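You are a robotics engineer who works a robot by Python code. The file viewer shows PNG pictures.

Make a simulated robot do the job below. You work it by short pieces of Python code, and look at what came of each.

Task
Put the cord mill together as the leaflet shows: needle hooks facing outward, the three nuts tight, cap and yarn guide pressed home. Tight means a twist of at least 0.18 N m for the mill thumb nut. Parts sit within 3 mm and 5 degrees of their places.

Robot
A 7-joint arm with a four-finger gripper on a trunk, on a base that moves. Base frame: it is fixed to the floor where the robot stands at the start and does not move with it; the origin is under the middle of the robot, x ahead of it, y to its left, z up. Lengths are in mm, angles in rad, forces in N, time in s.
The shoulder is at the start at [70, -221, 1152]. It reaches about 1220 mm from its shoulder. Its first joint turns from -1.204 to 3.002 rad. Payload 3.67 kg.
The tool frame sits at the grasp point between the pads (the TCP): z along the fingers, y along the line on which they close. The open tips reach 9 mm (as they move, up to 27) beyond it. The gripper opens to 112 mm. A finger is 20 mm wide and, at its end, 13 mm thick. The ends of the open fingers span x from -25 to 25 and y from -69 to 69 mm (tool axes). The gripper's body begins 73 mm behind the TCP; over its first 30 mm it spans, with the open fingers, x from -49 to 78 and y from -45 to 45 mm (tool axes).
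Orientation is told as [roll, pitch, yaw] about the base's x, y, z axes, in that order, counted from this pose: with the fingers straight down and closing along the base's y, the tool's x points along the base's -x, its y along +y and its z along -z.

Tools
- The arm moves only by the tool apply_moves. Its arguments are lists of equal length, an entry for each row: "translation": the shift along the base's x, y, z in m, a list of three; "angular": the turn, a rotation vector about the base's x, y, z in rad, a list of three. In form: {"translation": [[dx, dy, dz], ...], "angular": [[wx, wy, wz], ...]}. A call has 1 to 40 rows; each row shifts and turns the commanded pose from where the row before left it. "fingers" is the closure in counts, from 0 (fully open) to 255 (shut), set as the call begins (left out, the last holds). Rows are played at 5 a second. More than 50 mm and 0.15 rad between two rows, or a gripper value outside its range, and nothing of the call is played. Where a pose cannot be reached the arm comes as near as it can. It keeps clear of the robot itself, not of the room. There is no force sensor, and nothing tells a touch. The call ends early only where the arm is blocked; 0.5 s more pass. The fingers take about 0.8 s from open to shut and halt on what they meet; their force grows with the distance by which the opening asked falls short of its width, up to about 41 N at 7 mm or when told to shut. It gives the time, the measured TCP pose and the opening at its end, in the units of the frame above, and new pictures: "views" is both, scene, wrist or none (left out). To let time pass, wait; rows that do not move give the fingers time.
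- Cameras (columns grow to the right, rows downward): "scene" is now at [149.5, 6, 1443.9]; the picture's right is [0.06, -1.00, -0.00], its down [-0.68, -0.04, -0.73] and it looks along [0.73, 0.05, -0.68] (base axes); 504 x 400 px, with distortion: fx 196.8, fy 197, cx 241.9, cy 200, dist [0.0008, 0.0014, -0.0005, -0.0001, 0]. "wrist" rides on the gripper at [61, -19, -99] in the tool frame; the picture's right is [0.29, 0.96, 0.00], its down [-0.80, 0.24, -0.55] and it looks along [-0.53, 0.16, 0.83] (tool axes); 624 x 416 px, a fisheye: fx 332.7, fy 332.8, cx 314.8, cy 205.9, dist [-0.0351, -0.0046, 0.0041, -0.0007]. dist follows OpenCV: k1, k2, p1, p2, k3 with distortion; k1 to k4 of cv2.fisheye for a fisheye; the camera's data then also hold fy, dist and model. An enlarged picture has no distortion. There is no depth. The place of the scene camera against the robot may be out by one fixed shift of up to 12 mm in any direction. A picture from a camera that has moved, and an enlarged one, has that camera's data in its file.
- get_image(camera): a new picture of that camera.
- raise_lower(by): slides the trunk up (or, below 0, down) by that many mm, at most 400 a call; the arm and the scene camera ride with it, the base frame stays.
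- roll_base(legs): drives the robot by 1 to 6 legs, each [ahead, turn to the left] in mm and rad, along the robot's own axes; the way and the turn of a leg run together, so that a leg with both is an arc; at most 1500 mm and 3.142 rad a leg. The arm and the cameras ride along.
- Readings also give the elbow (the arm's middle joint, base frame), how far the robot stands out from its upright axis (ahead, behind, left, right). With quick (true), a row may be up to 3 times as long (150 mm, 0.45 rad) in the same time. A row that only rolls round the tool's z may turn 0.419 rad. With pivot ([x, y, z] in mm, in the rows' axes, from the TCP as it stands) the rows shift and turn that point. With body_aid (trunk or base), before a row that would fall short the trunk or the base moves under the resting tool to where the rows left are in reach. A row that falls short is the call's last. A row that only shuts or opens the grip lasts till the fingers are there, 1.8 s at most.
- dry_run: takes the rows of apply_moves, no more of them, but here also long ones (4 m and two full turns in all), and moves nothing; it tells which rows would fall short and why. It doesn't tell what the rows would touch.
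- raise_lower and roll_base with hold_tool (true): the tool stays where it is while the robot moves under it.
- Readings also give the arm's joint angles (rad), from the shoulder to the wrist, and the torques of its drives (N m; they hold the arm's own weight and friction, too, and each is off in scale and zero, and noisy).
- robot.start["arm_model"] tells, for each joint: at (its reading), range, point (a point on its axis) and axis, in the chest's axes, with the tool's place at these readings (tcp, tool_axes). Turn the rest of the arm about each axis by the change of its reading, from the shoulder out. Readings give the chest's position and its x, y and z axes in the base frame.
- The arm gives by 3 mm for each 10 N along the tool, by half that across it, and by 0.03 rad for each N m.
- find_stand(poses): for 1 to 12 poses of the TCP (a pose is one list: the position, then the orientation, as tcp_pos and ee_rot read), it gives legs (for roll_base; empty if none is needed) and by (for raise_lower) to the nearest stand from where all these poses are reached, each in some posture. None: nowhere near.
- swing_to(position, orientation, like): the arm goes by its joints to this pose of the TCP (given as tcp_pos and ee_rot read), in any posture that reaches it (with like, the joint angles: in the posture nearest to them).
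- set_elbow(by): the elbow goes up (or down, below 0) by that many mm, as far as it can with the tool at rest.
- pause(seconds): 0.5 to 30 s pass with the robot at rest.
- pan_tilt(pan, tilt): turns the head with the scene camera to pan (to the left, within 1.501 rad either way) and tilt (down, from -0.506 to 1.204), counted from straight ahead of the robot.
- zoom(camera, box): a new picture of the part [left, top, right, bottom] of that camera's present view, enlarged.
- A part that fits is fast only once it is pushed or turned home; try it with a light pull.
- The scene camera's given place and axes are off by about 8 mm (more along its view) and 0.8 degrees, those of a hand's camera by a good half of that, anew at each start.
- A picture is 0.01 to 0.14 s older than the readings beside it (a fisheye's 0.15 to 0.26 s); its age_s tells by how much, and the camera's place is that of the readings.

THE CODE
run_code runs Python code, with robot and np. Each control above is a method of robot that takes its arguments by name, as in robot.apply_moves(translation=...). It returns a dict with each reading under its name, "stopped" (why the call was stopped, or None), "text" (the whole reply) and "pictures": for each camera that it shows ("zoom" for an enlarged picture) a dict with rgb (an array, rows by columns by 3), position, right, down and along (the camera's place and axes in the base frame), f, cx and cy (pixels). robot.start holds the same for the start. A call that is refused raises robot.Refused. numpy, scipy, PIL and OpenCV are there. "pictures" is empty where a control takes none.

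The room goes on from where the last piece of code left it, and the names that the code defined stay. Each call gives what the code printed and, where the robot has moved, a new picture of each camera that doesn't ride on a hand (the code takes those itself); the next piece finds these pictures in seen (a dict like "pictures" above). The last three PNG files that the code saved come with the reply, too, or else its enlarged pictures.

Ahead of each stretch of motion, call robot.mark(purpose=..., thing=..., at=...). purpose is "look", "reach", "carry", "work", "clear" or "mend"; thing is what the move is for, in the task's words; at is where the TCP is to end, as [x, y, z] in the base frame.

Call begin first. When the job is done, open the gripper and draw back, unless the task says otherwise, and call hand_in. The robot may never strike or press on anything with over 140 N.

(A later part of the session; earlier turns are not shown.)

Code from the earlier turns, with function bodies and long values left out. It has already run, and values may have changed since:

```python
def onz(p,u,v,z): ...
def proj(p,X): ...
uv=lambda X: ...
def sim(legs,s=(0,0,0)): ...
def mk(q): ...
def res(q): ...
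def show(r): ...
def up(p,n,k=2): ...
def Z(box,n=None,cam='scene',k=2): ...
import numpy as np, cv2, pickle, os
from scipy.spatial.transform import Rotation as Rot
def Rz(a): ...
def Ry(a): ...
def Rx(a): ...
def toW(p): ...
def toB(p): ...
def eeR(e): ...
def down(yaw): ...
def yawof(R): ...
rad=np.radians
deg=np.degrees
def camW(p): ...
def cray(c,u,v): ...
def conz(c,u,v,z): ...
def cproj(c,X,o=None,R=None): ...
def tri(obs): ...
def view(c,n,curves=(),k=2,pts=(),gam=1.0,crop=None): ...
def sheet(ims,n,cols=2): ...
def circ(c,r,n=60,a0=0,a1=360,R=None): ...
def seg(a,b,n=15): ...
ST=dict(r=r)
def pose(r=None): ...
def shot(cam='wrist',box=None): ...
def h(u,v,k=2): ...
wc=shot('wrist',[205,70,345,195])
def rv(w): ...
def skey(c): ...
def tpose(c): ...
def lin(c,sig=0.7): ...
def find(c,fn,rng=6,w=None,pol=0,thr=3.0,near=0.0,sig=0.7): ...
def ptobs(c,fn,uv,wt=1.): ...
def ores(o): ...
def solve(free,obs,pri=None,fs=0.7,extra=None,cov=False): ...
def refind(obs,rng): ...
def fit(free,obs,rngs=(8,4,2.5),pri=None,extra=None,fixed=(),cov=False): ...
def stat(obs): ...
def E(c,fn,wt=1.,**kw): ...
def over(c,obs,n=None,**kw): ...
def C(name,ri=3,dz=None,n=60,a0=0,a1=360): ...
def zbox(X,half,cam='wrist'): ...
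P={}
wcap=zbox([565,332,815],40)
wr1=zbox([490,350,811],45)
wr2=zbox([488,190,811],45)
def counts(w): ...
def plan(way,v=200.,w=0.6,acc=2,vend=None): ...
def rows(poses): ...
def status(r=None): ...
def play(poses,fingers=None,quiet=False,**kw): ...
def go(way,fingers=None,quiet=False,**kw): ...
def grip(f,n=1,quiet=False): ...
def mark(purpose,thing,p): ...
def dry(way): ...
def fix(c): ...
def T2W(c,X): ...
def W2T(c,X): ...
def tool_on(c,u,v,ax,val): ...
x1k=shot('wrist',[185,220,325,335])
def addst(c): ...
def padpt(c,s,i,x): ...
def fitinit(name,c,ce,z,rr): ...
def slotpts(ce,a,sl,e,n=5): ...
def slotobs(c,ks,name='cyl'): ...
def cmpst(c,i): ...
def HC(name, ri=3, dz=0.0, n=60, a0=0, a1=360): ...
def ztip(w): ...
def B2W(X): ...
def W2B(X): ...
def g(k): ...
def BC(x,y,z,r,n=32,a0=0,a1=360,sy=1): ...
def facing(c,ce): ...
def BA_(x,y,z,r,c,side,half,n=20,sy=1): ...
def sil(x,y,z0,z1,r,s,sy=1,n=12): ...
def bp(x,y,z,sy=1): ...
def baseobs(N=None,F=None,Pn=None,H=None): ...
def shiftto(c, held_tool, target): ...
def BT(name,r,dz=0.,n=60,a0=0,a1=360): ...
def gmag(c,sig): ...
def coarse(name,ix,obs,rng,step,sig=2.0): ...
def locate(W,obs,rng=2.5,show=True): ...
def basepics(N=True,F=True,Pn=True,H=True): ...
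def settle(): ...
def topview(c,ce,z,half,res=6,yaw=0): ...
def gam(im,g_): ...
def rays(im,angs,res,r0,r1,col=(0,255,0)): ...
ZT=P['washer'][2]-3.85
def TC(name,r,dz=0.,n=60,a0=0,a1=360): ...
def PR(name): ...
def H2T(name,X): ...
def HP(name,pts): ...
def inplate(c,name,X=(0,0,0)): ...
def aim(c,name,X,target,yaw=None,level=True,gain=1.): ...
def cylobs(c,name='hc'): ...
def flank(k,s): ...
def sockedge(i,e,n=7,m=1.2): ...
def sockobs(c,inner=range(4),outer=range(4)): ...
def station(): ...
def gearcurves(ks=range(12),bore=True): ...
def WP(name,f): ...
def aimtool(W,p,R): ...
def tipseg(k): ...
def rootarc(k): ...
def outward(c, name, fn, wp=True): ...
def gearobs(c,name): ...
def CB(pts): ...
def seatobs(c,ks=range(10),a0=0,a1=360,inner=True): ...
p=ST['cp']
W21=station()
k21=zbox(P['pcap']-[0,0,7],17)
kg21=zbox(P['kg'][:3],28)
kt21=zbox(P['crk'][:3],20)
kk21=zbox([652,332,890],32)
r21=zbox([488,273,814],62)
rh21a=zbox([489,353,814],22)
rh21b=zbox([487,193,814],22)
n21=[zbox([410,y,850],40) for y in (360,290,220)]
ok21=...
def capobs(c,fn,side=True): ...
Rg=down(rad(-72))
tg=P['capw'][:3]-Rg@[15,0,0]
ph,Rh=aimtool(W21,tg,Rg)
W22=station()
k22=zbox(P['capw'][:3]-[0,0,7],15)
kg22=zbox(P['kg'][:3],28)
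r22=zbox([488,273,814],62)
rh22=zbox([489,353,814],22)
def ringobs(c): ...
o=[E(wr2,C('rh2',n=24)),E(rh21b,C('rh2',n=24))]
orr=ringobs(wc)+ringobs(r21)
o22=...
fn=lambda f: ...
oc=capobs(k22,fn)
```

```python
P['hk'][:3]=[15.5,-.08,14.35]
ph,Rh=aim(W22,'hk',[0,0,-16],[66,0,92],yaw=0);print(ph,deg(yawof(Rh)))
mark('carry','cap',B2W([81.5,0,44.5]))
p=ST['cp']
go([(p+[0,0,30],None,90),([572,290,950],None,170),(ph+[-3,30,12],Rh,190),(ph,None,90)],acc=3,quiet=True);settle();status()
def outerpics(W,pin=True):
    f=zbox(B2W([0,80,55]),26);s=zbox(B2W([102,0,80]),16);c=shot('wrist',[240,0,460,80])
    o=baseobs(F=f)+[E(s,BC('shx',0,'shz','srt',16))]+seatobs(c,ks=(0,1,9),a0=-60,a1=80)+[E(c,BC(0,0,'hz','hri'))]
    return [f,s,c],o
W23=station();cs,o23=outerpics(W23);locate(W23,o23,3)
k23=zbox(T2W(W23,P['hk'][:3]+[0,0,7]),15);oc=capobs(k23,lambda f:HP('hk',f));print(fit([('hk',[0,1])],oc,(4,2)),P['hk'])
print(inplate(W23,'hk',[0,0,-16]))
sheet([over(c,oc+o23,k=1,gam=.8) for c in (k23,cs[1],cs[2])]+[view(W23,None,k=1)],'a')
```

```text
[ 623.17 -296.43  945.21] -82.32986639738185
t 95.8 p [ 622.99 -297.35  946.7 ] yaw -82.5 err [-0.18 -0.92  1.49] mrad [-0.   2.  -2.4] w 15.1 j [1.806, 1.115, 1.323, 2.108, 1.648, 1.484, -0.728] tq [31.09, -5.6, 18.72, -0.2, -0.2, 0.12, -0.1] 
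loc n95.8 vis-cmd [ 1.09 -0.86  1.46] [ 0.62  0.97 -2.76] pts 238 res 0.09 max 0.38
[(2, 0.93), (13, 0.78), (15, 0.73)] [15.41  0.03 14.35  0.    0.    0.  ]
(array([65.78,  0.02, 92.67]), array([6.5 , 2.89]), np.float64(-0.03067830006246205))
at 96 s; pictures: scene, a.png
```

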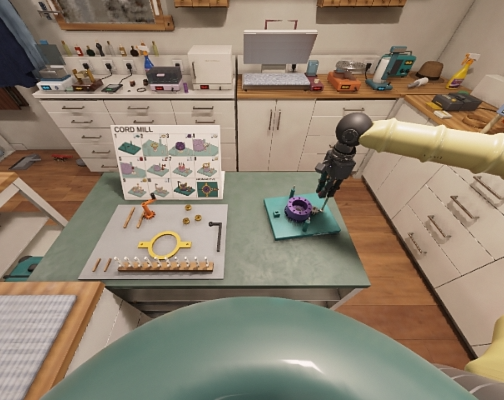

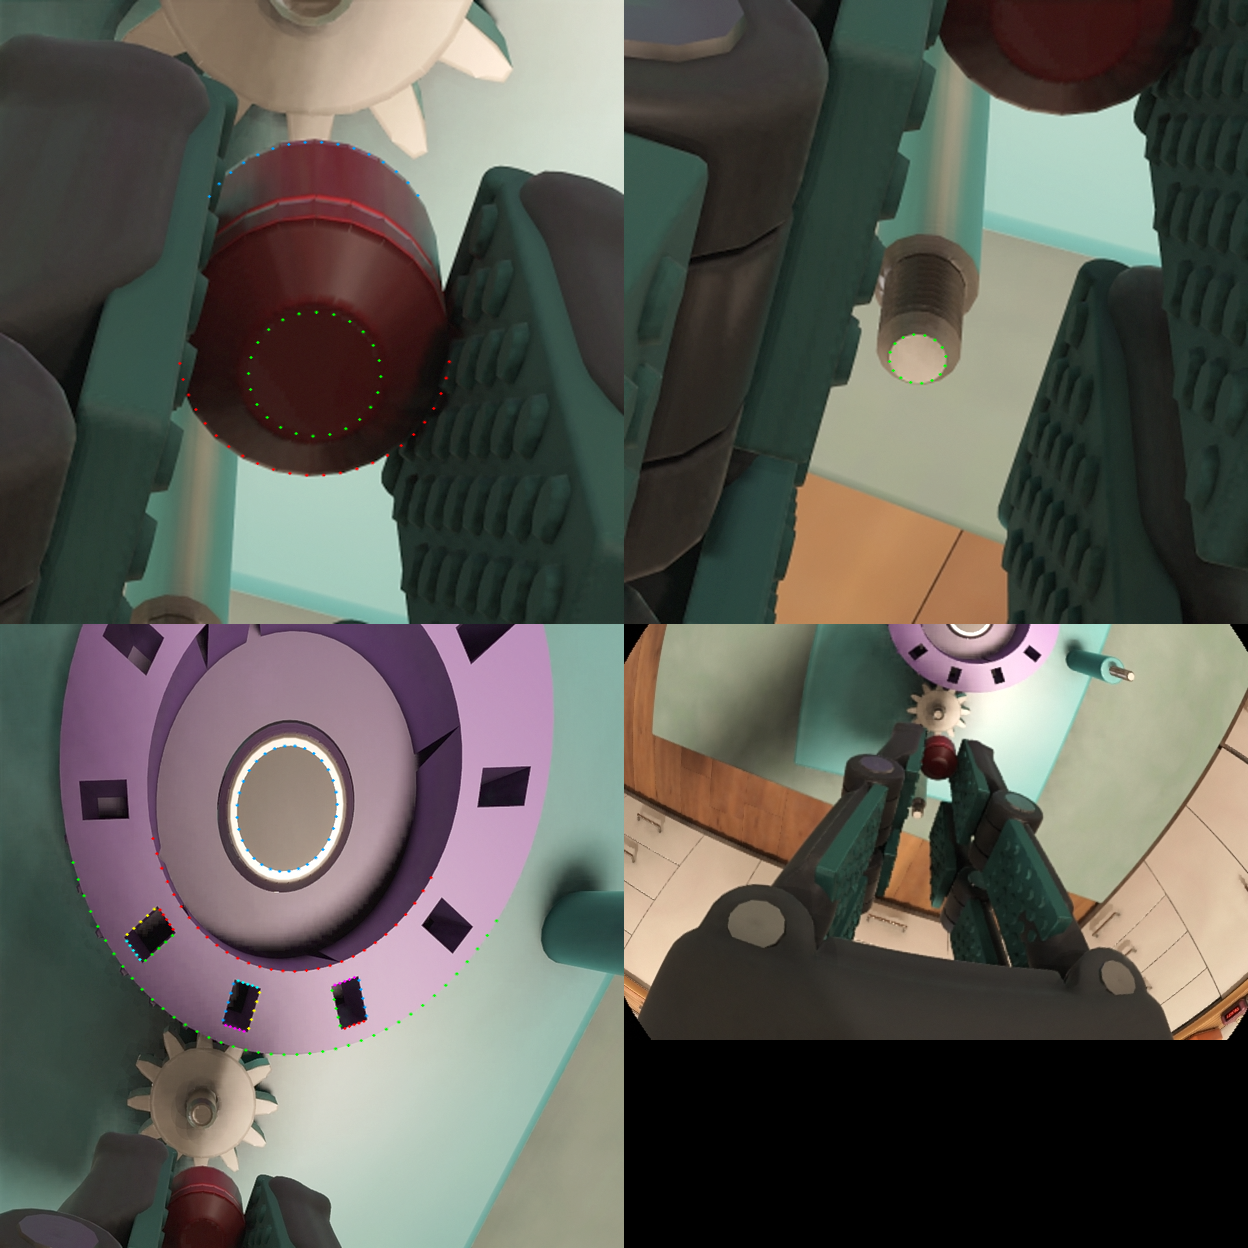

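```python
P['hk'][:3]=[15.45,-.03,14.35]
ph,Rh=aim(W23,'hk',[0,0,-16],[66,0,26.6],yaw=0)
Rh=rv(.6*Rot.from_matrix(Rh@W23['cR'].T).as_rotvec())@W23['cR']
go([(ph+[0,0,55],Rh,40),(ph,None,55)],quiet=True);settle();status()
def lowpics(W):
    s=zbox(B2W([102,0,72]),20);c=shot('wrist',[230,0,490,95])
    return [s,c],[E(s,sil('shx',0,45,70,'pinr',1)),E(s,sil('shx',0,45,70,'pinr',-1)),E(s,BC('shx',0,'shz','srt',16))]+seatobs(c,ks=(0,1,9),a0=-60,a1=80)+[E(c,BC(0,0,'hz','hri'))]
W24=station();cs,o24=lowpics(W24);locate(W24,o24,2.5)
k24=zbox(T2W(W24,P['hk'][:3]+[0,0,9]),15);oc=capobs(k24,lambda f:HP('hk',f));print(fit([('hk',[0,1])],oc,(4,2)),P['hk'])
print(inplate(W24,'hk',[0,0,-16]))
sheet([over(c,oc+o24,k=1,gam=.8) for c in (k24,cs[0])],'a')
```

```text
t 98.4 p [ 623.83 -296.54  881.4 ] yaw -82.5 err [ 0.69 -0.05  2.17] mrad [-2.3 -4.6 -3.7] w 15.1 j [1.717, 1.105, 1.281, 2.107, 1.543, 1.401, -0.712] tq [32.68, -3.36, 19.07, 2.33, -0.19, 0.02, 0.03] 
loc n98.4 vis-cmd [ 1.82 -0.44  1.52] [-2.71 -4.56 -2.47] pts 201 res 0.12 max 0.32
[(8, 0.62), (18, 0.25), (15, 0.44)] [15.52 -0.12 14.35  0.    0.    0.  ]
(array([65.66,  0.81, 26.64]), array([-1.44, -3.88]), np.float64(0.0045085033680415335))
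at 98 s; pictures: scene, a.png
```

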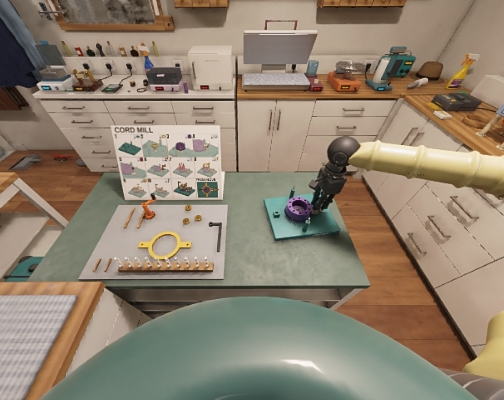

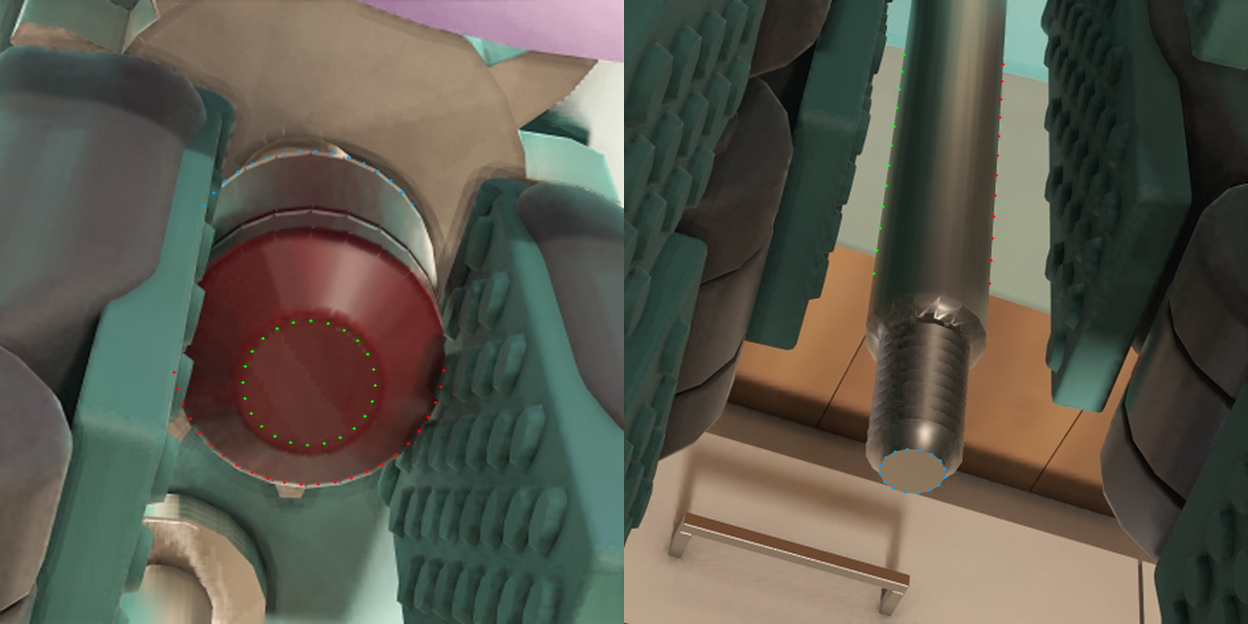

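```python
ph,Rh=aim(W24,'hk',[0,0,-16],[65.95,0,14.3],yaw=0)
Rh=rv(.5*Rot.from_matrix(Rh@W24['cR'].T).as_rotvec())@W24['cR']
mark('work','cap',ph)
go([([ph[0],ph[1],ST['cp'][2]-.5],Rh,4),(ph-[0,0,3],None,14)],quiet=True);settle();status()
def capcheck():
    W=station();cs,o=lowpics(W);locate(W,o,3.5)
    k=zbox(T2W(W,P['hk'][:3]+[0,0,9]),15);oc=capobs(k,lambda f:HP('hk',f));print(fit([('hk',[1,2])],oc,(8,4,2)),P['hk'])
    print(inplate(W,'hk',[0,0,-16]))
    sheet([over(c,oc+o,k=1,gam=.8) for c in (k,cs[0])],'a');return W
W25=capcheck()
```

```text
t 100.9 p [ 623.01 -297.67  869.4 ] yaw -82.5 err [ 0.51 -0.74  5.53] mrad [-1.7 -6.5 -3.7] w 15.1 j [1.707, 1.103, 1.269, 2.103, 1.529, 1.382, -0.71] tq [26.86, -4.49, 15.45, 3.91, -0.11, -0.57, 0.02] 
loc n100.9 vis-cmd [ 1.79 -0.29  4.95] [-1.   -6.35 -2.35] pts 199 res 0.09 max 0.27
[(7, 0.25), (19, 1.1), (16, 0.62)] [15.52 -0.21 14.15  0.    0.    0.  ]
(array([65.77,  0.01, 14.94]), array([ 0.74, -3.94]), np.float64(0.009415677927086875))
at 101 s; pictures: scene, a.png
```

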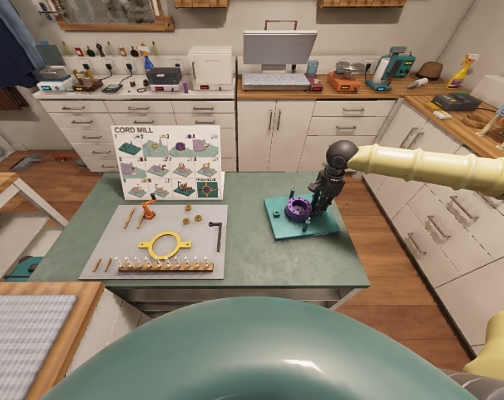

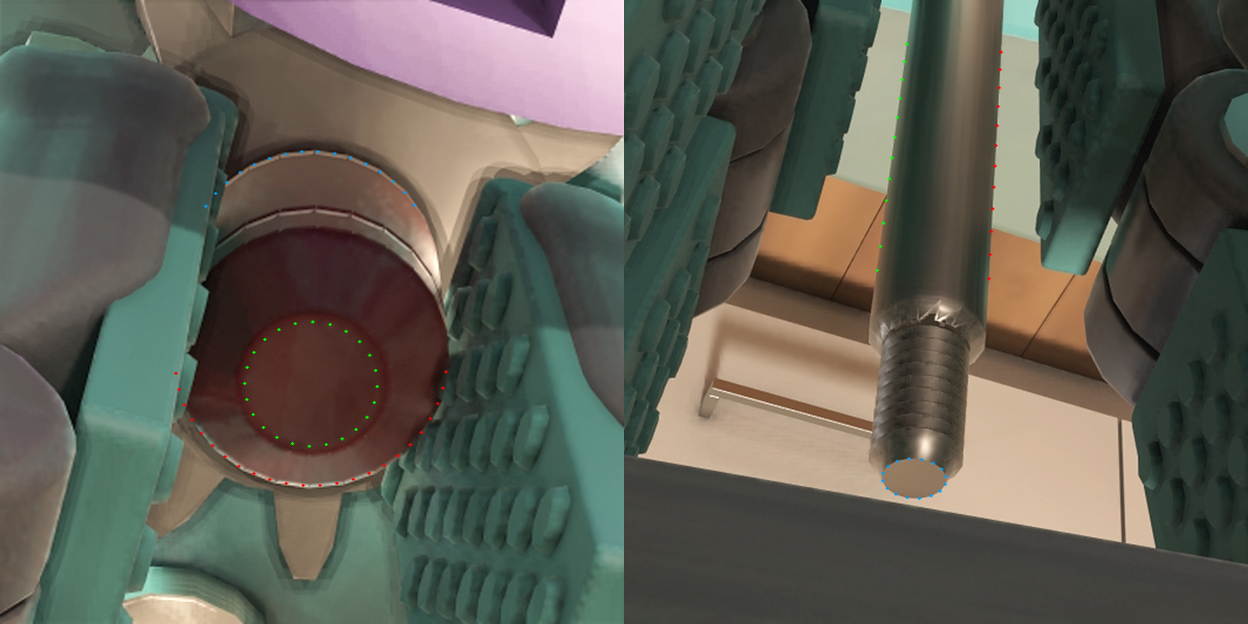

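```python
go([(ST['cp']-[0,0,6],None,10)],quiet=True);settle();status()
W26=capcheck()
```

```text
t 102.5 p [ 623.17 -297.81  869.1 ] yaw -82.5 err [ 0.67 -0.89 11.23] mrad [ 5.4  0.5 -2.7] w 15.1 j [1.705, 1.103, 1.269, 2.098, 1.538, 1.379, -0.719] tq [20.29, -5.09, 10.75, 3.09, -0.11, -1.05, -0.03] 
loc n102.5 vis-cmd [ 1.84 -0.44 10.76] [ 5.44 -0.65 -2.85] pts 200 res 0.10 max 0.53
[(1, 0.79), (20, 0.67), (16, 0.54)] [15.52 -0.18 13.99  0.    0.    0.  ]
(array([65.71, -0.07, 15.01]), array([7.88, 0.85]), np.float64(-0.019030752359602433))
at 103 s; pictures: scene, a.png
```

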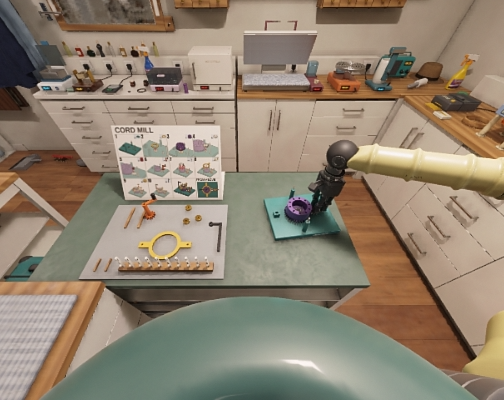

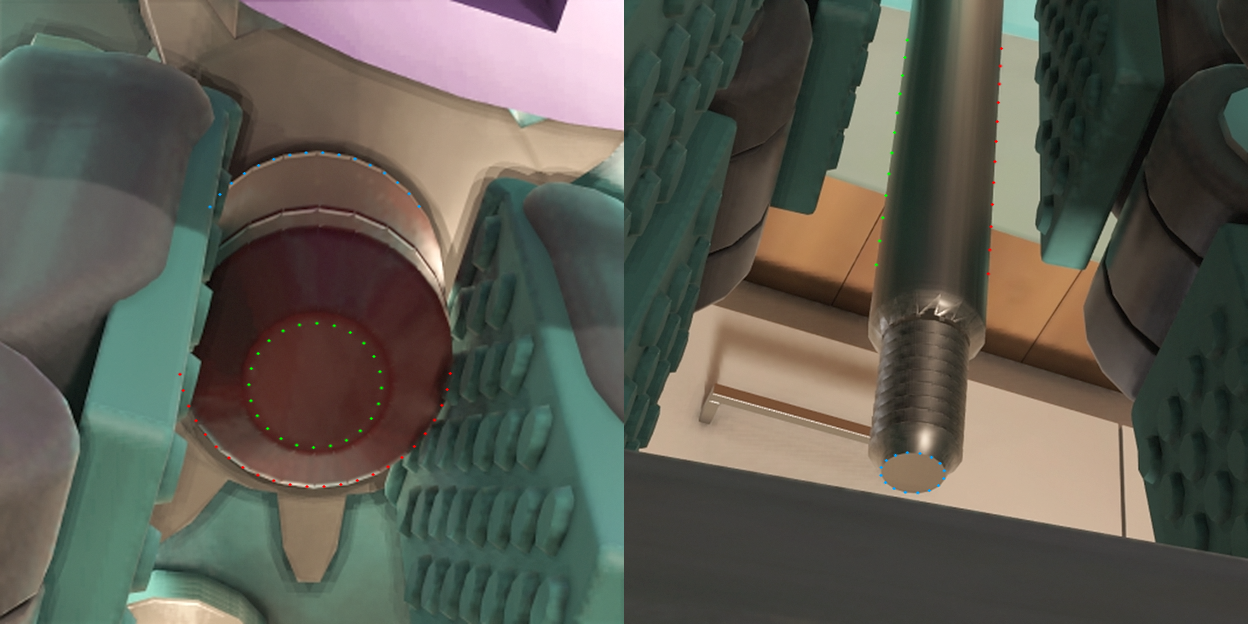

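```python
go([(ST['cp']+[0,0,9.3+2.2],None,20)],quiet=True);settle();status()
W27=capcheck()
```

```text
t 104.2 p [ 623.17 -297.81  869.3 ] yaw -82.4 err [ 0.67 -0.89 -0.07] mrad [-2.9  2.4 -0.6] w 15.1 j [1.71, 1.101, 1.264, 2.1, 1.538, 1.386, -0.714] tq [34.43, -3.72, 21.97, 1.9, -0.3, -0.33, -0.01] 
loc n104.2 vis-cmd [ 1.98 -0.4  -0.57] [-2.24  2.21 -1.32] pts 201 res 0.08 max 0.40
[(4, 0.82), (20, 0.67), (16, 0.79)] [15.52 -0.17 13.97  0.    0.    0.  ]
(array([65.91, -0.05, 15.11]), array([0.65, 4.71]), np.float64(0.06756391081441648))
at 104 s; pictures: scene, a.png
```

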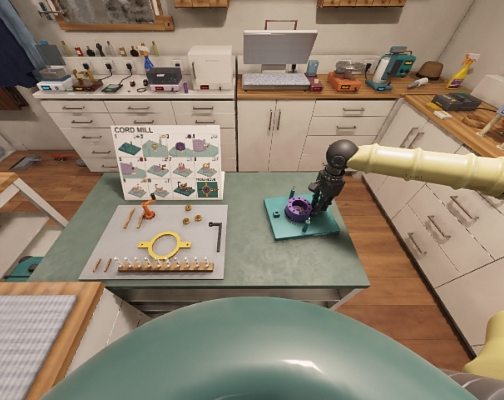

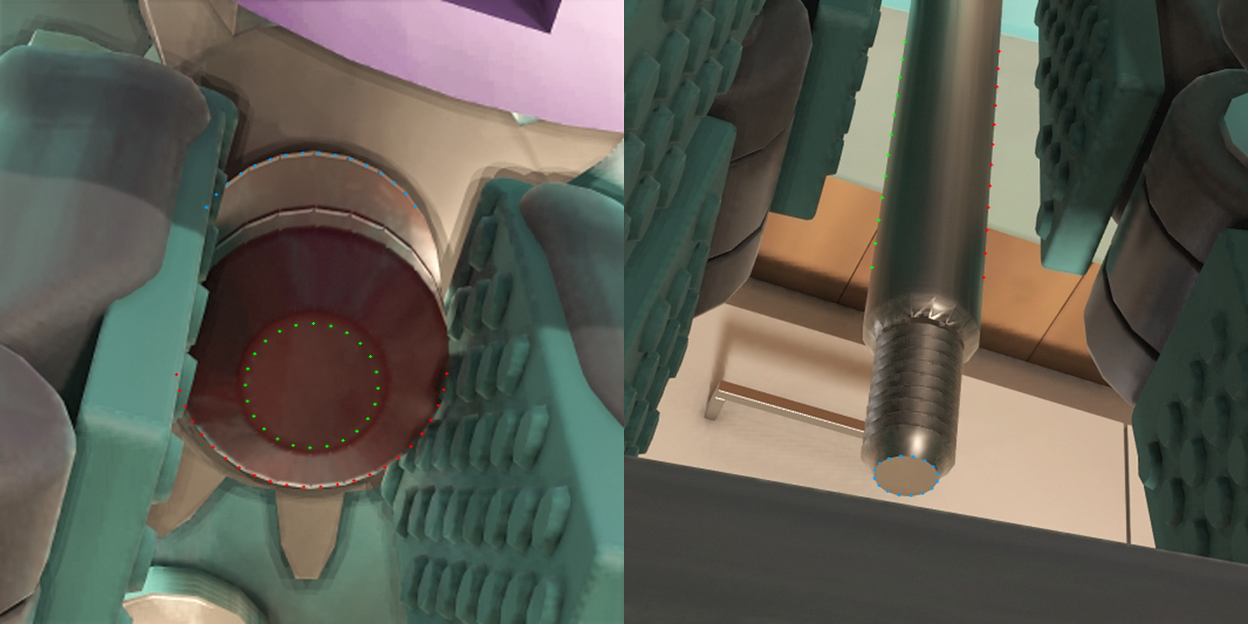

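```python
p=ST['cp'];mark('clear','cap',p+[0,0,85])
grip(counts(26),quiet=True)
go([(p+[0,0,20],None,70),(p+[0,0,85],None,140)],quiet=True)
Rg=down(rad(-48.5));tg=P['crk'][:3]-Rg@[11,0,0];tg[2]=P['crk'][2]-25+ztip(15)
mark('reach','crank',tg)
go([([615,-200,975],None,170),(tg+[-5,-30,105],Rg,200),(tg+[0,0,85],None,120),(tg+[0,0,62],None,90)],fingers=counts(30),acc=3,quiet=True);settle();status()
W28=station();kg28=zbox(P['kg'][:3],28);kt28=zbox(P['crk'][:3]+[12,-14,5],38);r28=zbox([488,330,814],45)
o28=[E(kt28,C('crk',4,n=24)),E(r28,C('rh1',n=24))]+ringobs(r28)+[E(kg28,WP('kg',f),near=1,thr=2) for f in gearcurves([2,3,4,5,6],False)]+[E(kg28,WP('kg',tipseg(k)),near=1,thr=2) for k in range(2,7)]
locate(W28,o28,3);print(W2T(W28,P['crk'][:3]))
sheet([over(c,o28,k=1,gam=.8) for c in (kg28,kt28,r28)]+[view(W28,None,k=1)],'a')
```

```text
t 112.1 p [630.02 358.31 946.7 ] yaw -48.9 err [ 2.22 -0.37  1.75] mrad [ 1.1 -4.3 -7.8] w 30.1 j [1.721, -0.136, 1.442, 1.428, 1.737, 1.445, -0.749] tq [45.81, 4.97, 20.06, -1.05, -0.22, -0.08, -0.03] 
loc n112.1 vis-cmd [ 1.16 -0.43  1.34] [ 1.22 -3.35 -5.79] pts 170 res 0.48 max 1.15
[12.17 -0.87 66.23]
at 112 s; pictures: scene, a.png
```

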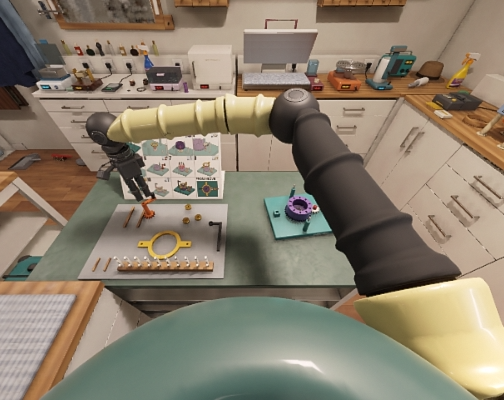

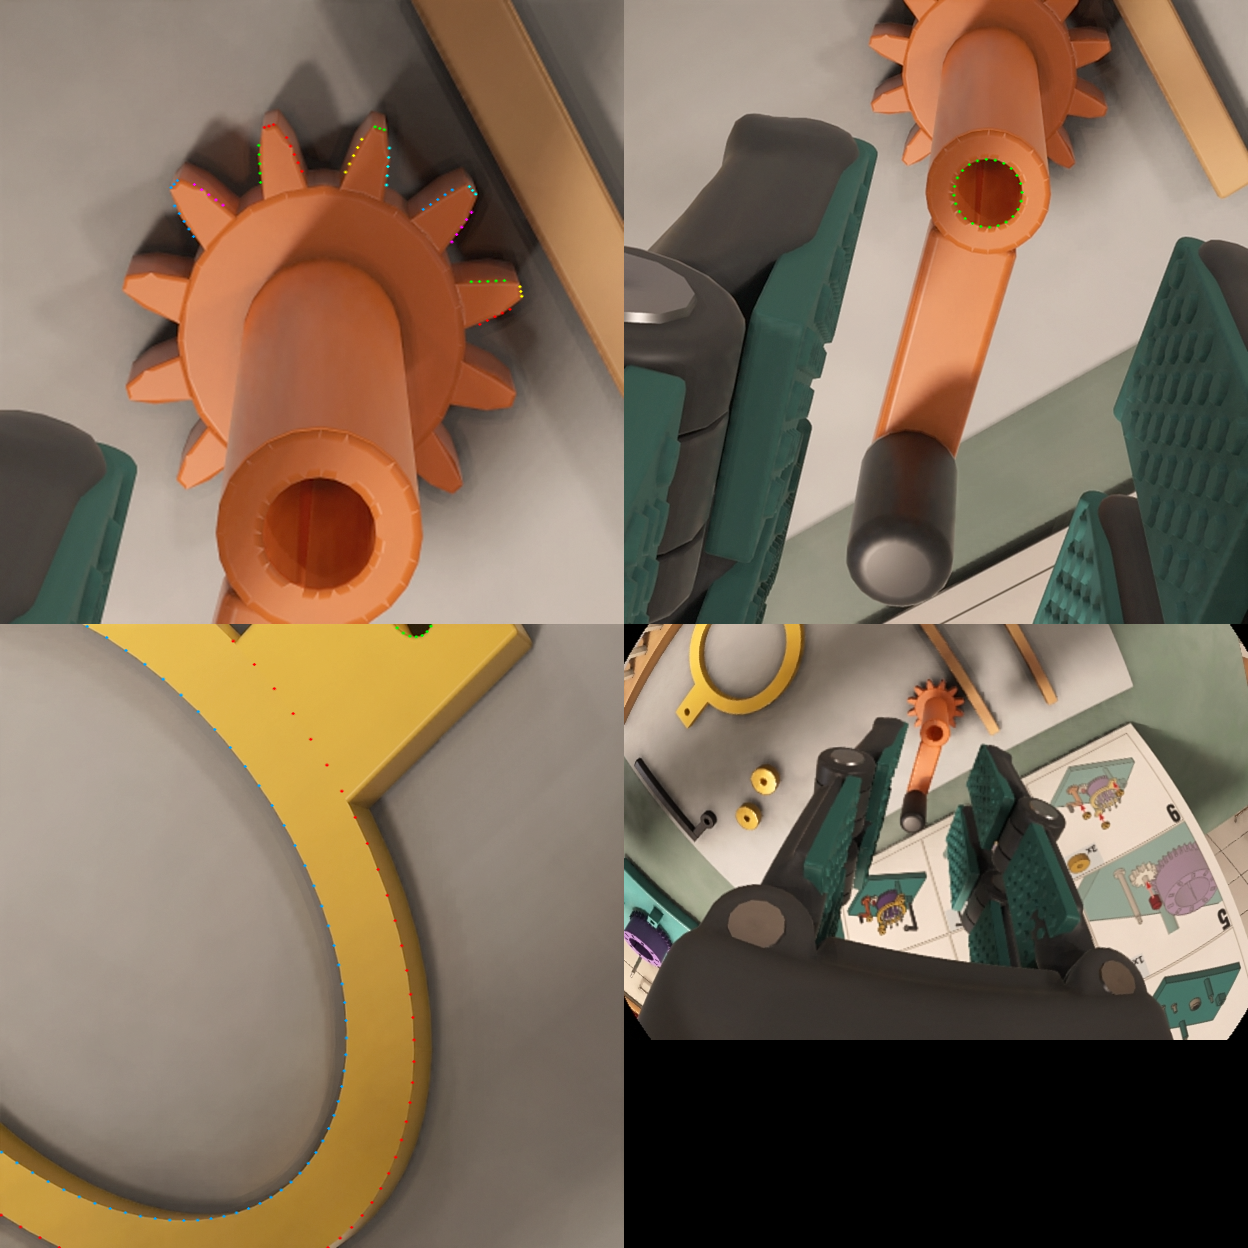

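```python
Rg=down(rad(P['kg'][3]-60));tg=P['crk'][:3]-Rg@[11,0,0];tg[2]=P['crk'][2]-25+ztip(15)
ph,Rh=aimtool(W28,tg,Rg);Rh=rv(.7*Rot.from_matrix(Rh@W28['cR'].T).as_rotvec())@W28['cR']
mark('reach','crank',tg)
go([(ph+[0,0,45],Rh,60),(ph,None,55)],quiet=True);grip(255,quiet=True);settle();status()
W29=station()
P['hr']=np.r_[W2T(W29,P['crk'][:3]),0,0,0.];P['kd']=np.array([-62.,7.5,4.32])
def crankpics(W):
    a=zbox(T2W(W,P['hr'][:3]),13);b=zbox(T2W(W,H2T('hr',[0,0,-62])),26);return a,b
def crankobs(a,b,ks=(4,5,6,7,8)):
    dz=lambda f:(lambda:f()+[0,0,P['kd'][0]])
    return [E(a,HP('hr',lambda:circ([0,0,0],P['kd'][2],24,90,270))),E(a,HP('hr',lambda:circ([0,0,0],P['kd'][1],24,40,320)),near=1,thr=1.5)]+[E(b,HP('hr',dz(f)),near=1,thr=2) for f in gearcurves(ks,False)]+[E(b,HP('hr',dz(tipseg(k))),near=1,thr=2) for k in ks]+[E(b,HP('hr',dz(rootarc(k))),near=1,thr=2) for k in ks[:-1]]
a29,b29=crankpics(W29);oc=crankobs(a29,b29)
print(coarse('hr',[0,1,2],oc,2.5,.25));s=fit(['hr'],oc,(5,3,2));print(s[:4],P['hr'])
sheet([over(c,oc,k=1,gam=.8) for c in (a29,b29)],'a')
```

```text
t 115.1 p [627.01 359.45 882.9 ] yaw -48.4 err [0.37 0.32 1.28] mrad [-1.8  0.6 -3.3] w 16.0 j [1.658, -0.147, 1.382, 1.421, 1.691, 1.388, -0.754] tq [46.55, 4.16, 18.84, 0.49, -0.23, -0.13, 0.07] 
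[0.5  0.25 0.5 ]
[(24, 0.16), (14, 0.67), (5, 0.91), (5, 0.82)] [11.06 -0.25  2.42 -4.33 -3.93  0.07]
at 115 s; pictures: scene, a.png
```

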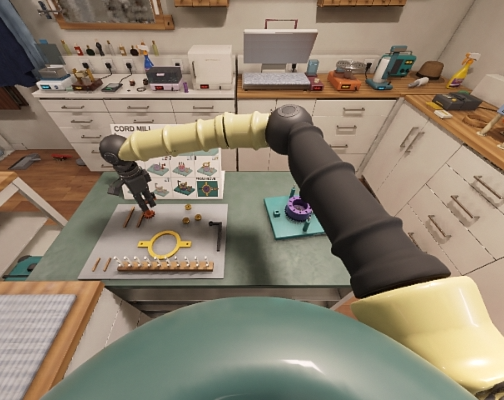

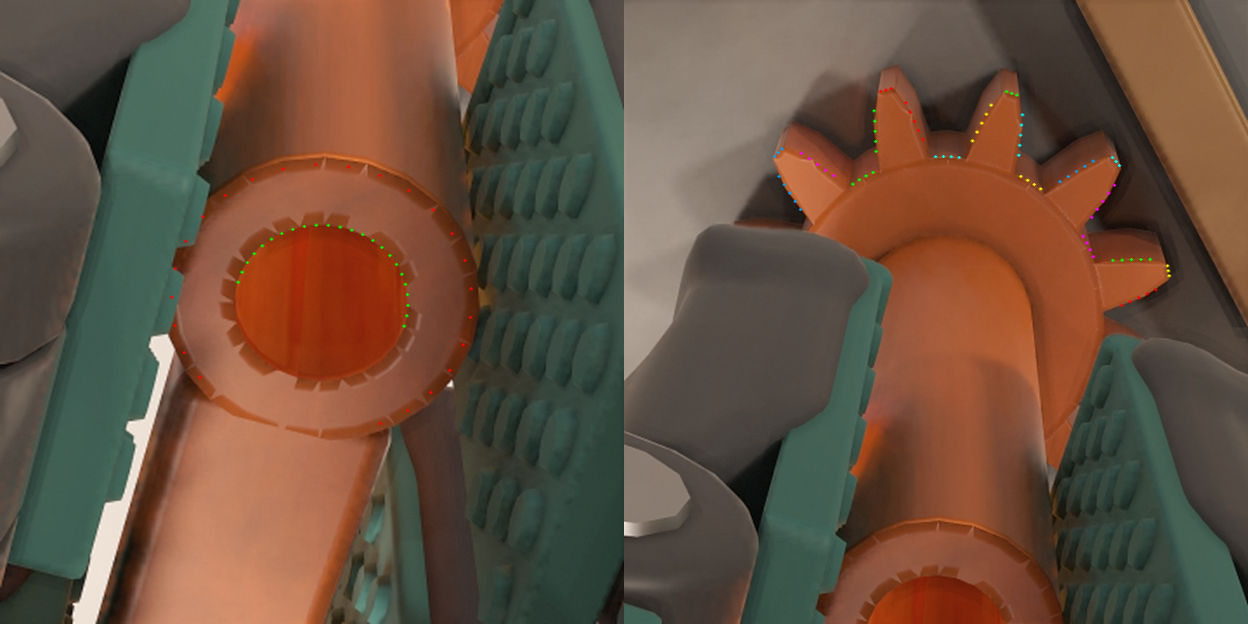

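```python
P['kd'][1]=7.95
def hsil(name,r,z0,z1,s,n=10):
    def f(c):
        v=((W2T(c,c['o'])-P[name][:3])@PR(name))[:2]; D=np.linalg.norm(v); a=np.arctan2(v[1],v[0])+s*np.arccos(g(r)/D)
        q=g(r)*np.array([np.cos(a),np.sin(a),0]); return T2W(c,H2T(name,seg(q+[0,0,z0],q+[0,0,z1],n)))
    return f
def crankobs2(a,b): 
    o=crankobs(a,b);o[1]=E(a,HP('hr',lambda:circ([0,0,-.3],P['kd'][1],24,110,250)),near=1,thr=1.5)
    return o+[E(b,hsil('hr',7.95,-58,-35,1),near=1,thr=1.5),E(b,hsil('hr',7.95,-58,-45,-1),near=1,thr=1.5)]
oc=crankobs2(a29,b29);s=fit(['hr'],oc,(3,2));print(s[:2],s[-2:],P['hr'])
ph,Rh=aim(W29,'hr',[0,0,-72],[102,0,97],yaw=0);print(ph,deg(yawof(Rh)))
mark('carry','crank',B2W([113,0,78.5]))
p=ST['cp']
go([(p+[0,0,25],None,80),([615,335,990],None,160),(ph+[-3,35,28],Rh,190),(ph+[0,0,22],None,90),(ph,None,60)],acc=3,quiet=True);settle();status()
W30=station();a30,b30=crankpics(W30);oc=crankobs2(a30,b30);s=fit(['hr'],oc,(4,2));print(s[:2],s[-2:],P['hr'])
view(W30,'a',[BC(0,'py','sz',3,12,sy=s)(W30) for s in (1,-1)]+[BC('shx',0,4,8,12)(W30),BC('shx',0,86.5,3,12)(W30),BC(0,0,48.85,45,40)(W30)],gam=.7)
```

```text
[(24, 0.18), (22, 0.54)] [(0, None), (10, 0.1)] [10.94 -0.21  2.68 -3.01 -2.98 -0.15]
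[ 627.96 -329.04  993.78] -82.14420442033872
t 121.5 p [ 628.7  -329.41  996.7 ] yaw -82.0 err [ 0.74 -0.37  2.92] mrad [-2.5 -0.2  3.4] w 16.0 j [1.85, 1.157, 1.374, 2.079, 1.696, 1.569, -0.803] tq [31.37, -7.72, 18.56, -0.61, -0.35, -0.11, -0.02] 
[(22, 0.23), (23, 0.34)] [(0, None), (10, 0.08)] [10.88 -0.21  2.84 -3.12 -3.89 -0.01]
at 122 s; pictures: scene, a.png
```

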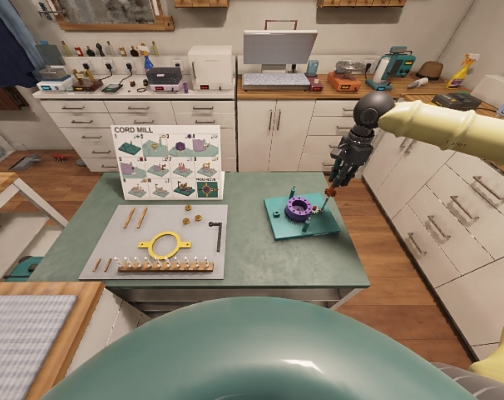

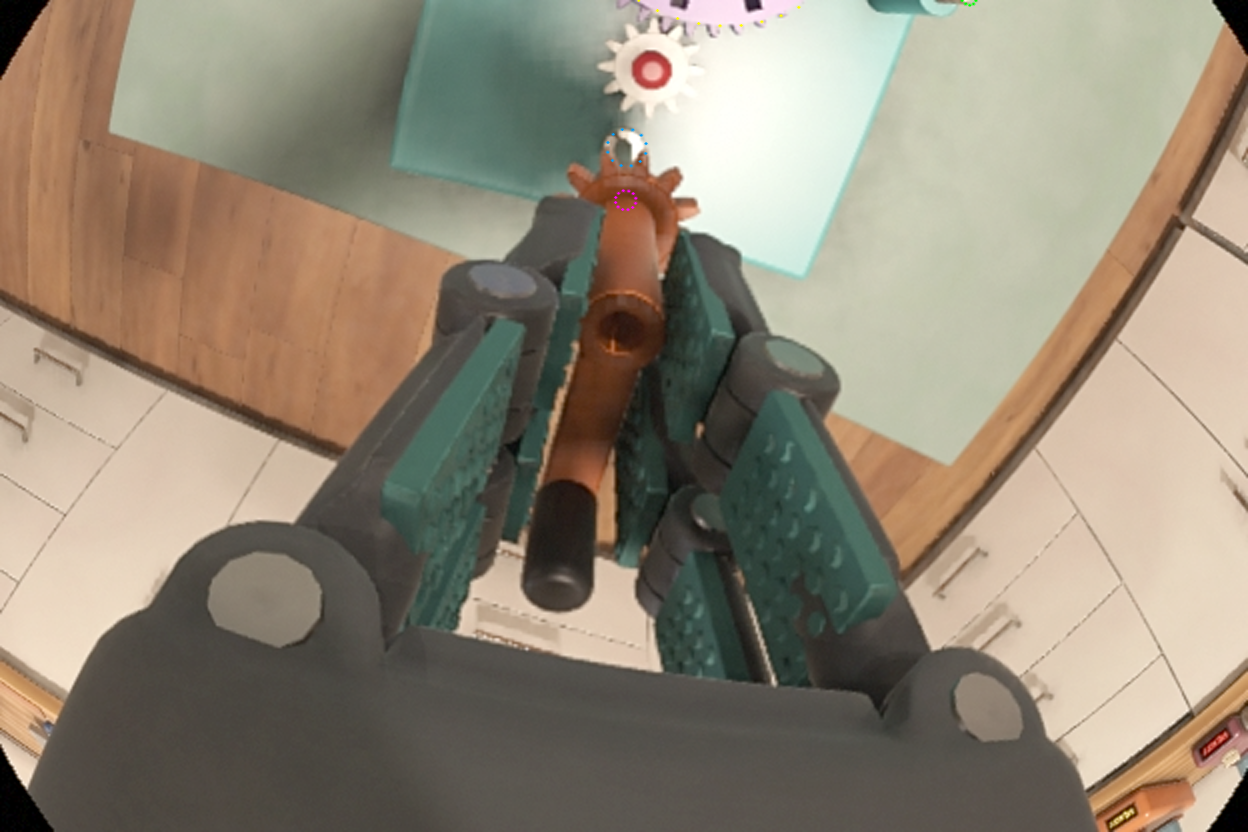

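```python
f30=shot('wrist',[425,0,505,20]);c30=shot('wrist',[285,0,420,25]);i30=shot('wrist',[293,3,358,63]);s30=zbox(B2W([102,0,4]),14)
o30=baseobs(F=f30)+seatobs(c30,ks=(0,1,9),a0=-60,a1=80)+[E(s30,BA_('shx',0,'cz','cr',s30,0,100))]
locate(W30,o30,3)
P['iB']=np.array([65.9,0,14.1,15.]);P['kB']=np.array([66,0,31.,0])
def BP(name,f): return lambda c:B2W((f() if callable(f) else f)@Rz(rad(P[name][3])).T+P[name][:3])
oi=[E(i30,BP('iB',f),near=1,thr=2) for f in gearcurves(bore=False)]+[E(i30,BP('iB',tipseg(k)),near=1,thr=2) for k in range(12)]
coarse('iB',[0,1,3],oi,[1,1,5],[.2,.2,.5]);fit(['iB'],oi,(3,2));print('idler',P['iB'])
ok=capobs(i30,lambda f:BP('kB',f))[:2];print(fit([('kB',[0,1,2])],ok,(3,2)),'cap',P['kB'])
print(inplate(W30,'hr',[0,0,-72]))
sheet([over(c,o30+oi+ok,k=1,gam=1) for c in (f30,c30,i30,s30)],'a')
```

```text
loc n121.5 vis-cmd [ 1.68 -0.08  2.47] [-2.89 -0.94  2.76] pts 202 res 0.14 max 0.70
idler [65.79  0.21 12.95 14.49]
[(24, 0.1), (24, 0.32)] cap [65.91 -0.08 31.99  0.  ]
(array([103.01,   1.04,  97.67]), array([-3.4 , -1.79]), np.float64(0.45759647371089573))
at 122 s; pictures: a.png
```

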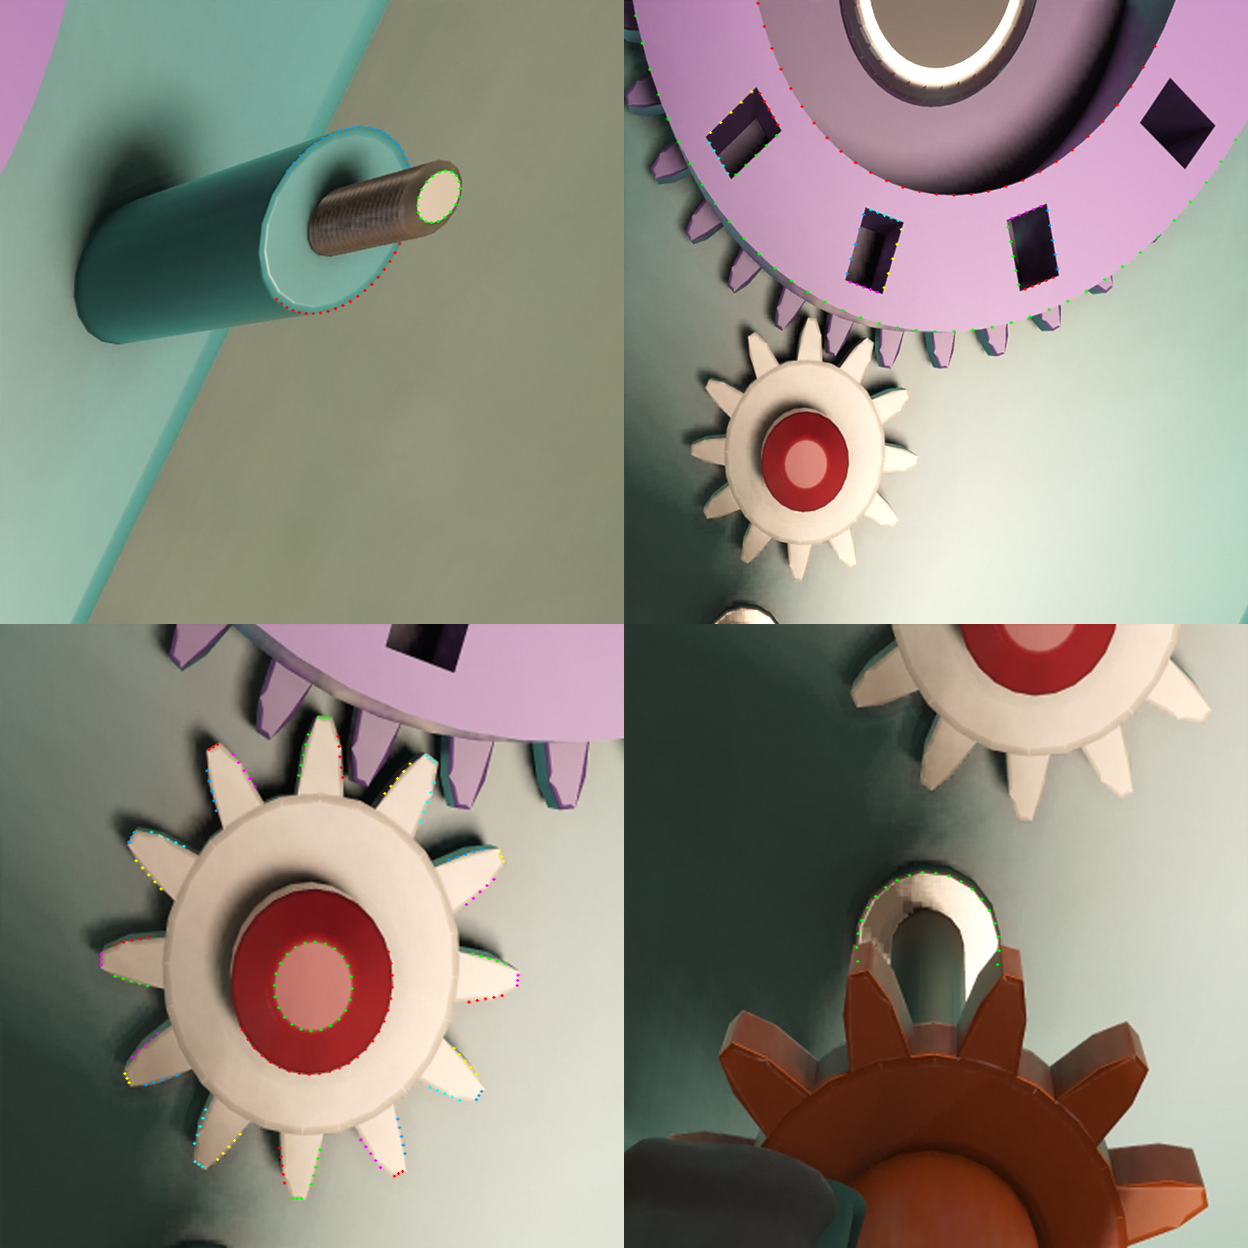

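```python
ph,Rh=aim(W30,'hr',[0,0,-72],[102.05,0,70],yaw=0.3)
Rh=rv(.7*Rot.from_matrix(Rh@W30['cR'].T).as_rotvec())@W30['cR']
z0err=(pose()[0]-ST['cp'])[2]
go([(ph+[0,0,22],Rh,15),(ph,None,30)])
if (pose()[0]-ST['cp'])[2]<4.5:
    go([(ph-[0,0,53],None,45)],quiet=True);settle();status()
def midpics(W):
    c=shot('wrist',[265,0,450,25]);i=zbox(B2W([70,0,20]),30)
    return [c,i],seatobs(c,ks=(0,1,9),a0=-60,a1=80)+capobs(i,lambda f:BP('kB',f))[:2]
P['kB'][2]=31.2;P['iB'][2]=14.1
W31=station();cs,o31=midpics(W31);locate(W31,o31,3)
a31,b31=crankpics(W31);oc=crankobs2(a31,b31);s=fit(['hr'],oc,(4,2));print(P['hr'],inplate(W31,'hr',[0,0,-72]))
sheet([over(c,o31+oc,k=1) for c in cs+[b31]],'a')
```

```text
t 123.4 p [ 627.19 -329.62  966.7 ] yaw -82.5 err [ 0.25 -1.15  0.62] mrad [-3.9  0.4 -3.7] w 16.0 j [1.822, 1.157, 1.346, 2.084, 1.663, 1.529, -0.792] tq [31.34, -7.08, 19.65, 0.12, -0.43, -0.07, -0.01] 
t 125.8 p [ 627.68 -328.61  914.5 ] yaw -82.5 err [ 0.73 -0.14  1.42] mrad [-5.6 -1.9 -3.7] w 16.0 j [1.773, 1.155, 1.302, 2.087, 1.602, 1.461, -0.785] tq [31.65, -5.01, 19.1, 0.7, -0.27, -0.12, -0.17] 
loc n125.8 vis-cmd [1.88 0.26 1.91] [-4.49 -1.87 -3.79] pts 166 res 0.09 max 0.37
[10.93 -0.21  2.68 -2.   -3.08 -0.18] (array([101.83,   0.32,  16.57]), array([-1.92, -0.13]), np.float64(-0.19923897680121194))
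at 126 s; pictures: scene, a.png
```

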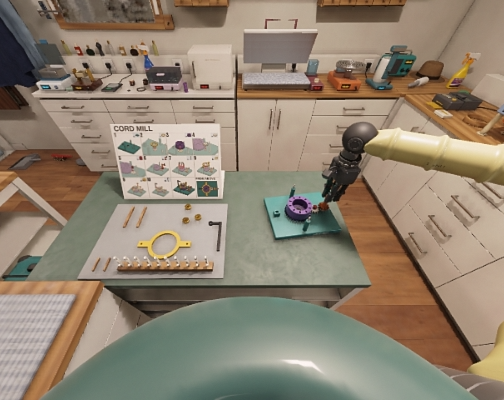

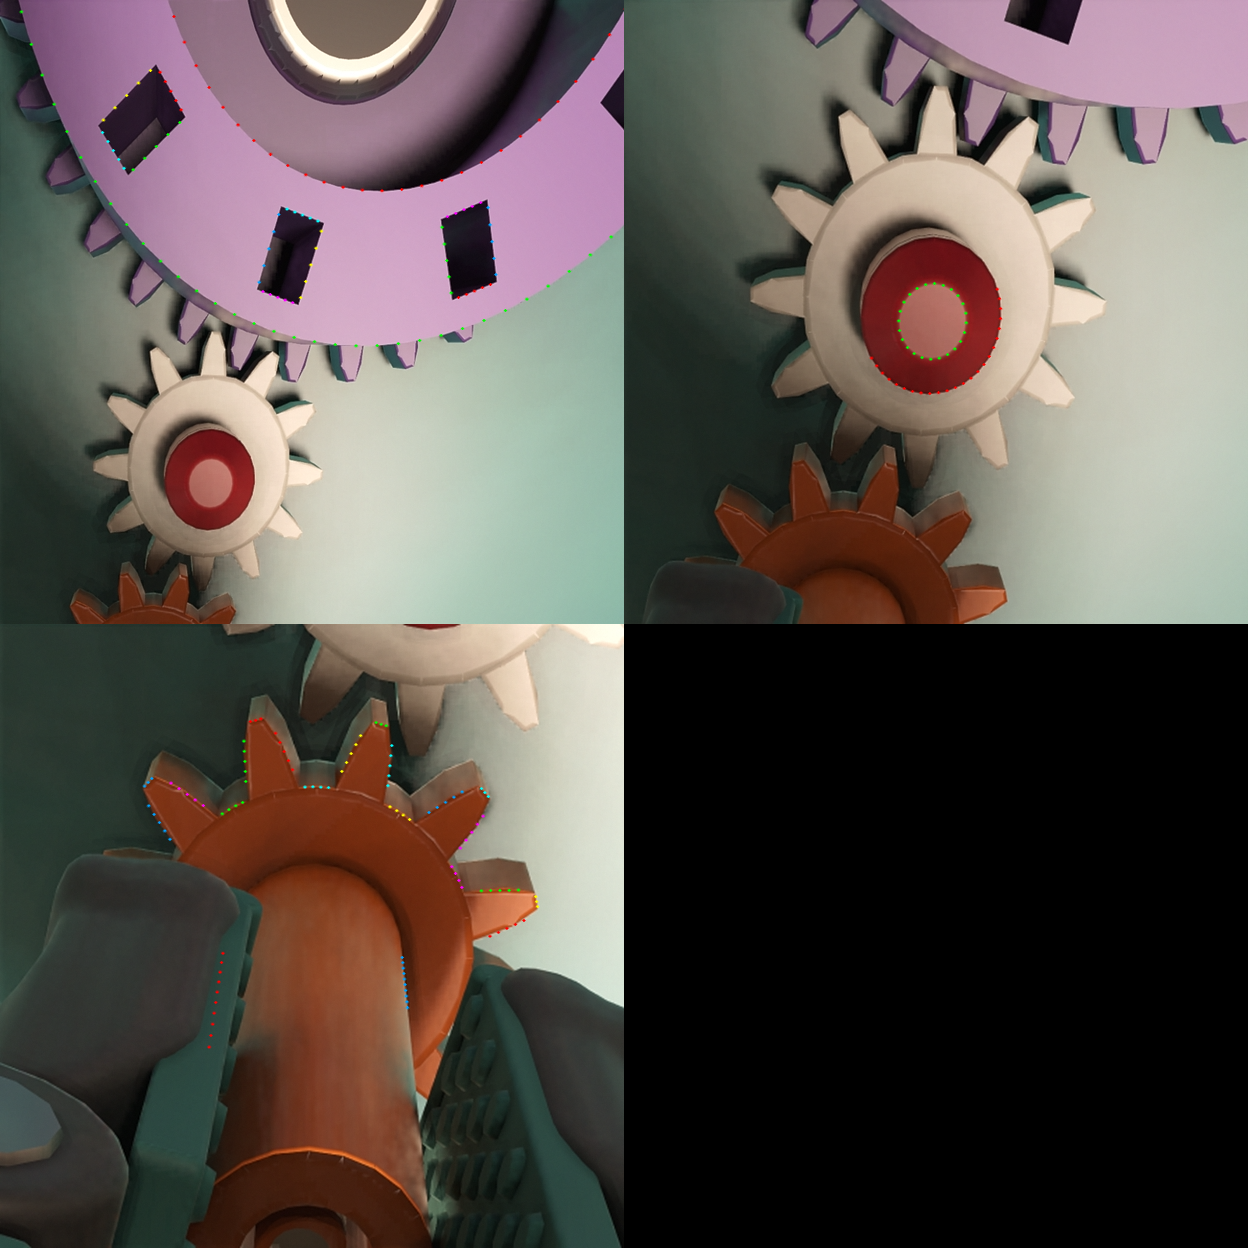

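```python
ph,Rh=aim(W31,'hr',[0,0,-72],[102.0,0.1,3.7],yaw=0)
go([(ph,Rh,18)],quiet=True);settle();status()
W32=station();cs,o32=midpics(W32);locate(W32,o32,3)
a32,b32=crankpics(W32);oc=crankobs2(a32,b32);s=fit(['hr'],oc,(4,2));print(P['hr'],inplate(W32,'hr',[0,0,-72]))
sheet([over(c,o32+oc,k=1) for c in [cs[1],a32]],'a')
```

```text
t 127.8 p [ 628.39 -330.15  903.9 ] yaw -82.1 err [ 1.58 -1.36  3.72] mrad [ 0.4 -1.2 -0.2] w 16.0 j [1.761, 1.157, 1.292, 2.084, 1.593, 1.438, -0.798] tq [31.27, -1.45, 18.48, 0.05, -0.65, 0.33, -0.01] 
loc n127.8 vis-cmd [1.91 0.18 2.8 ] [ 0.86 -1.21 -0.61] pts 159 res 0.14 max 0.37
[10.79 -0.22  2.98 -2.42 -1.22 -0.17] (array([101.69,   0.12,   4.36]), array([ 7.25, -0.44]), np.float64(0.19976349247633843))
at 128 s; pictures: scene, a.png
```

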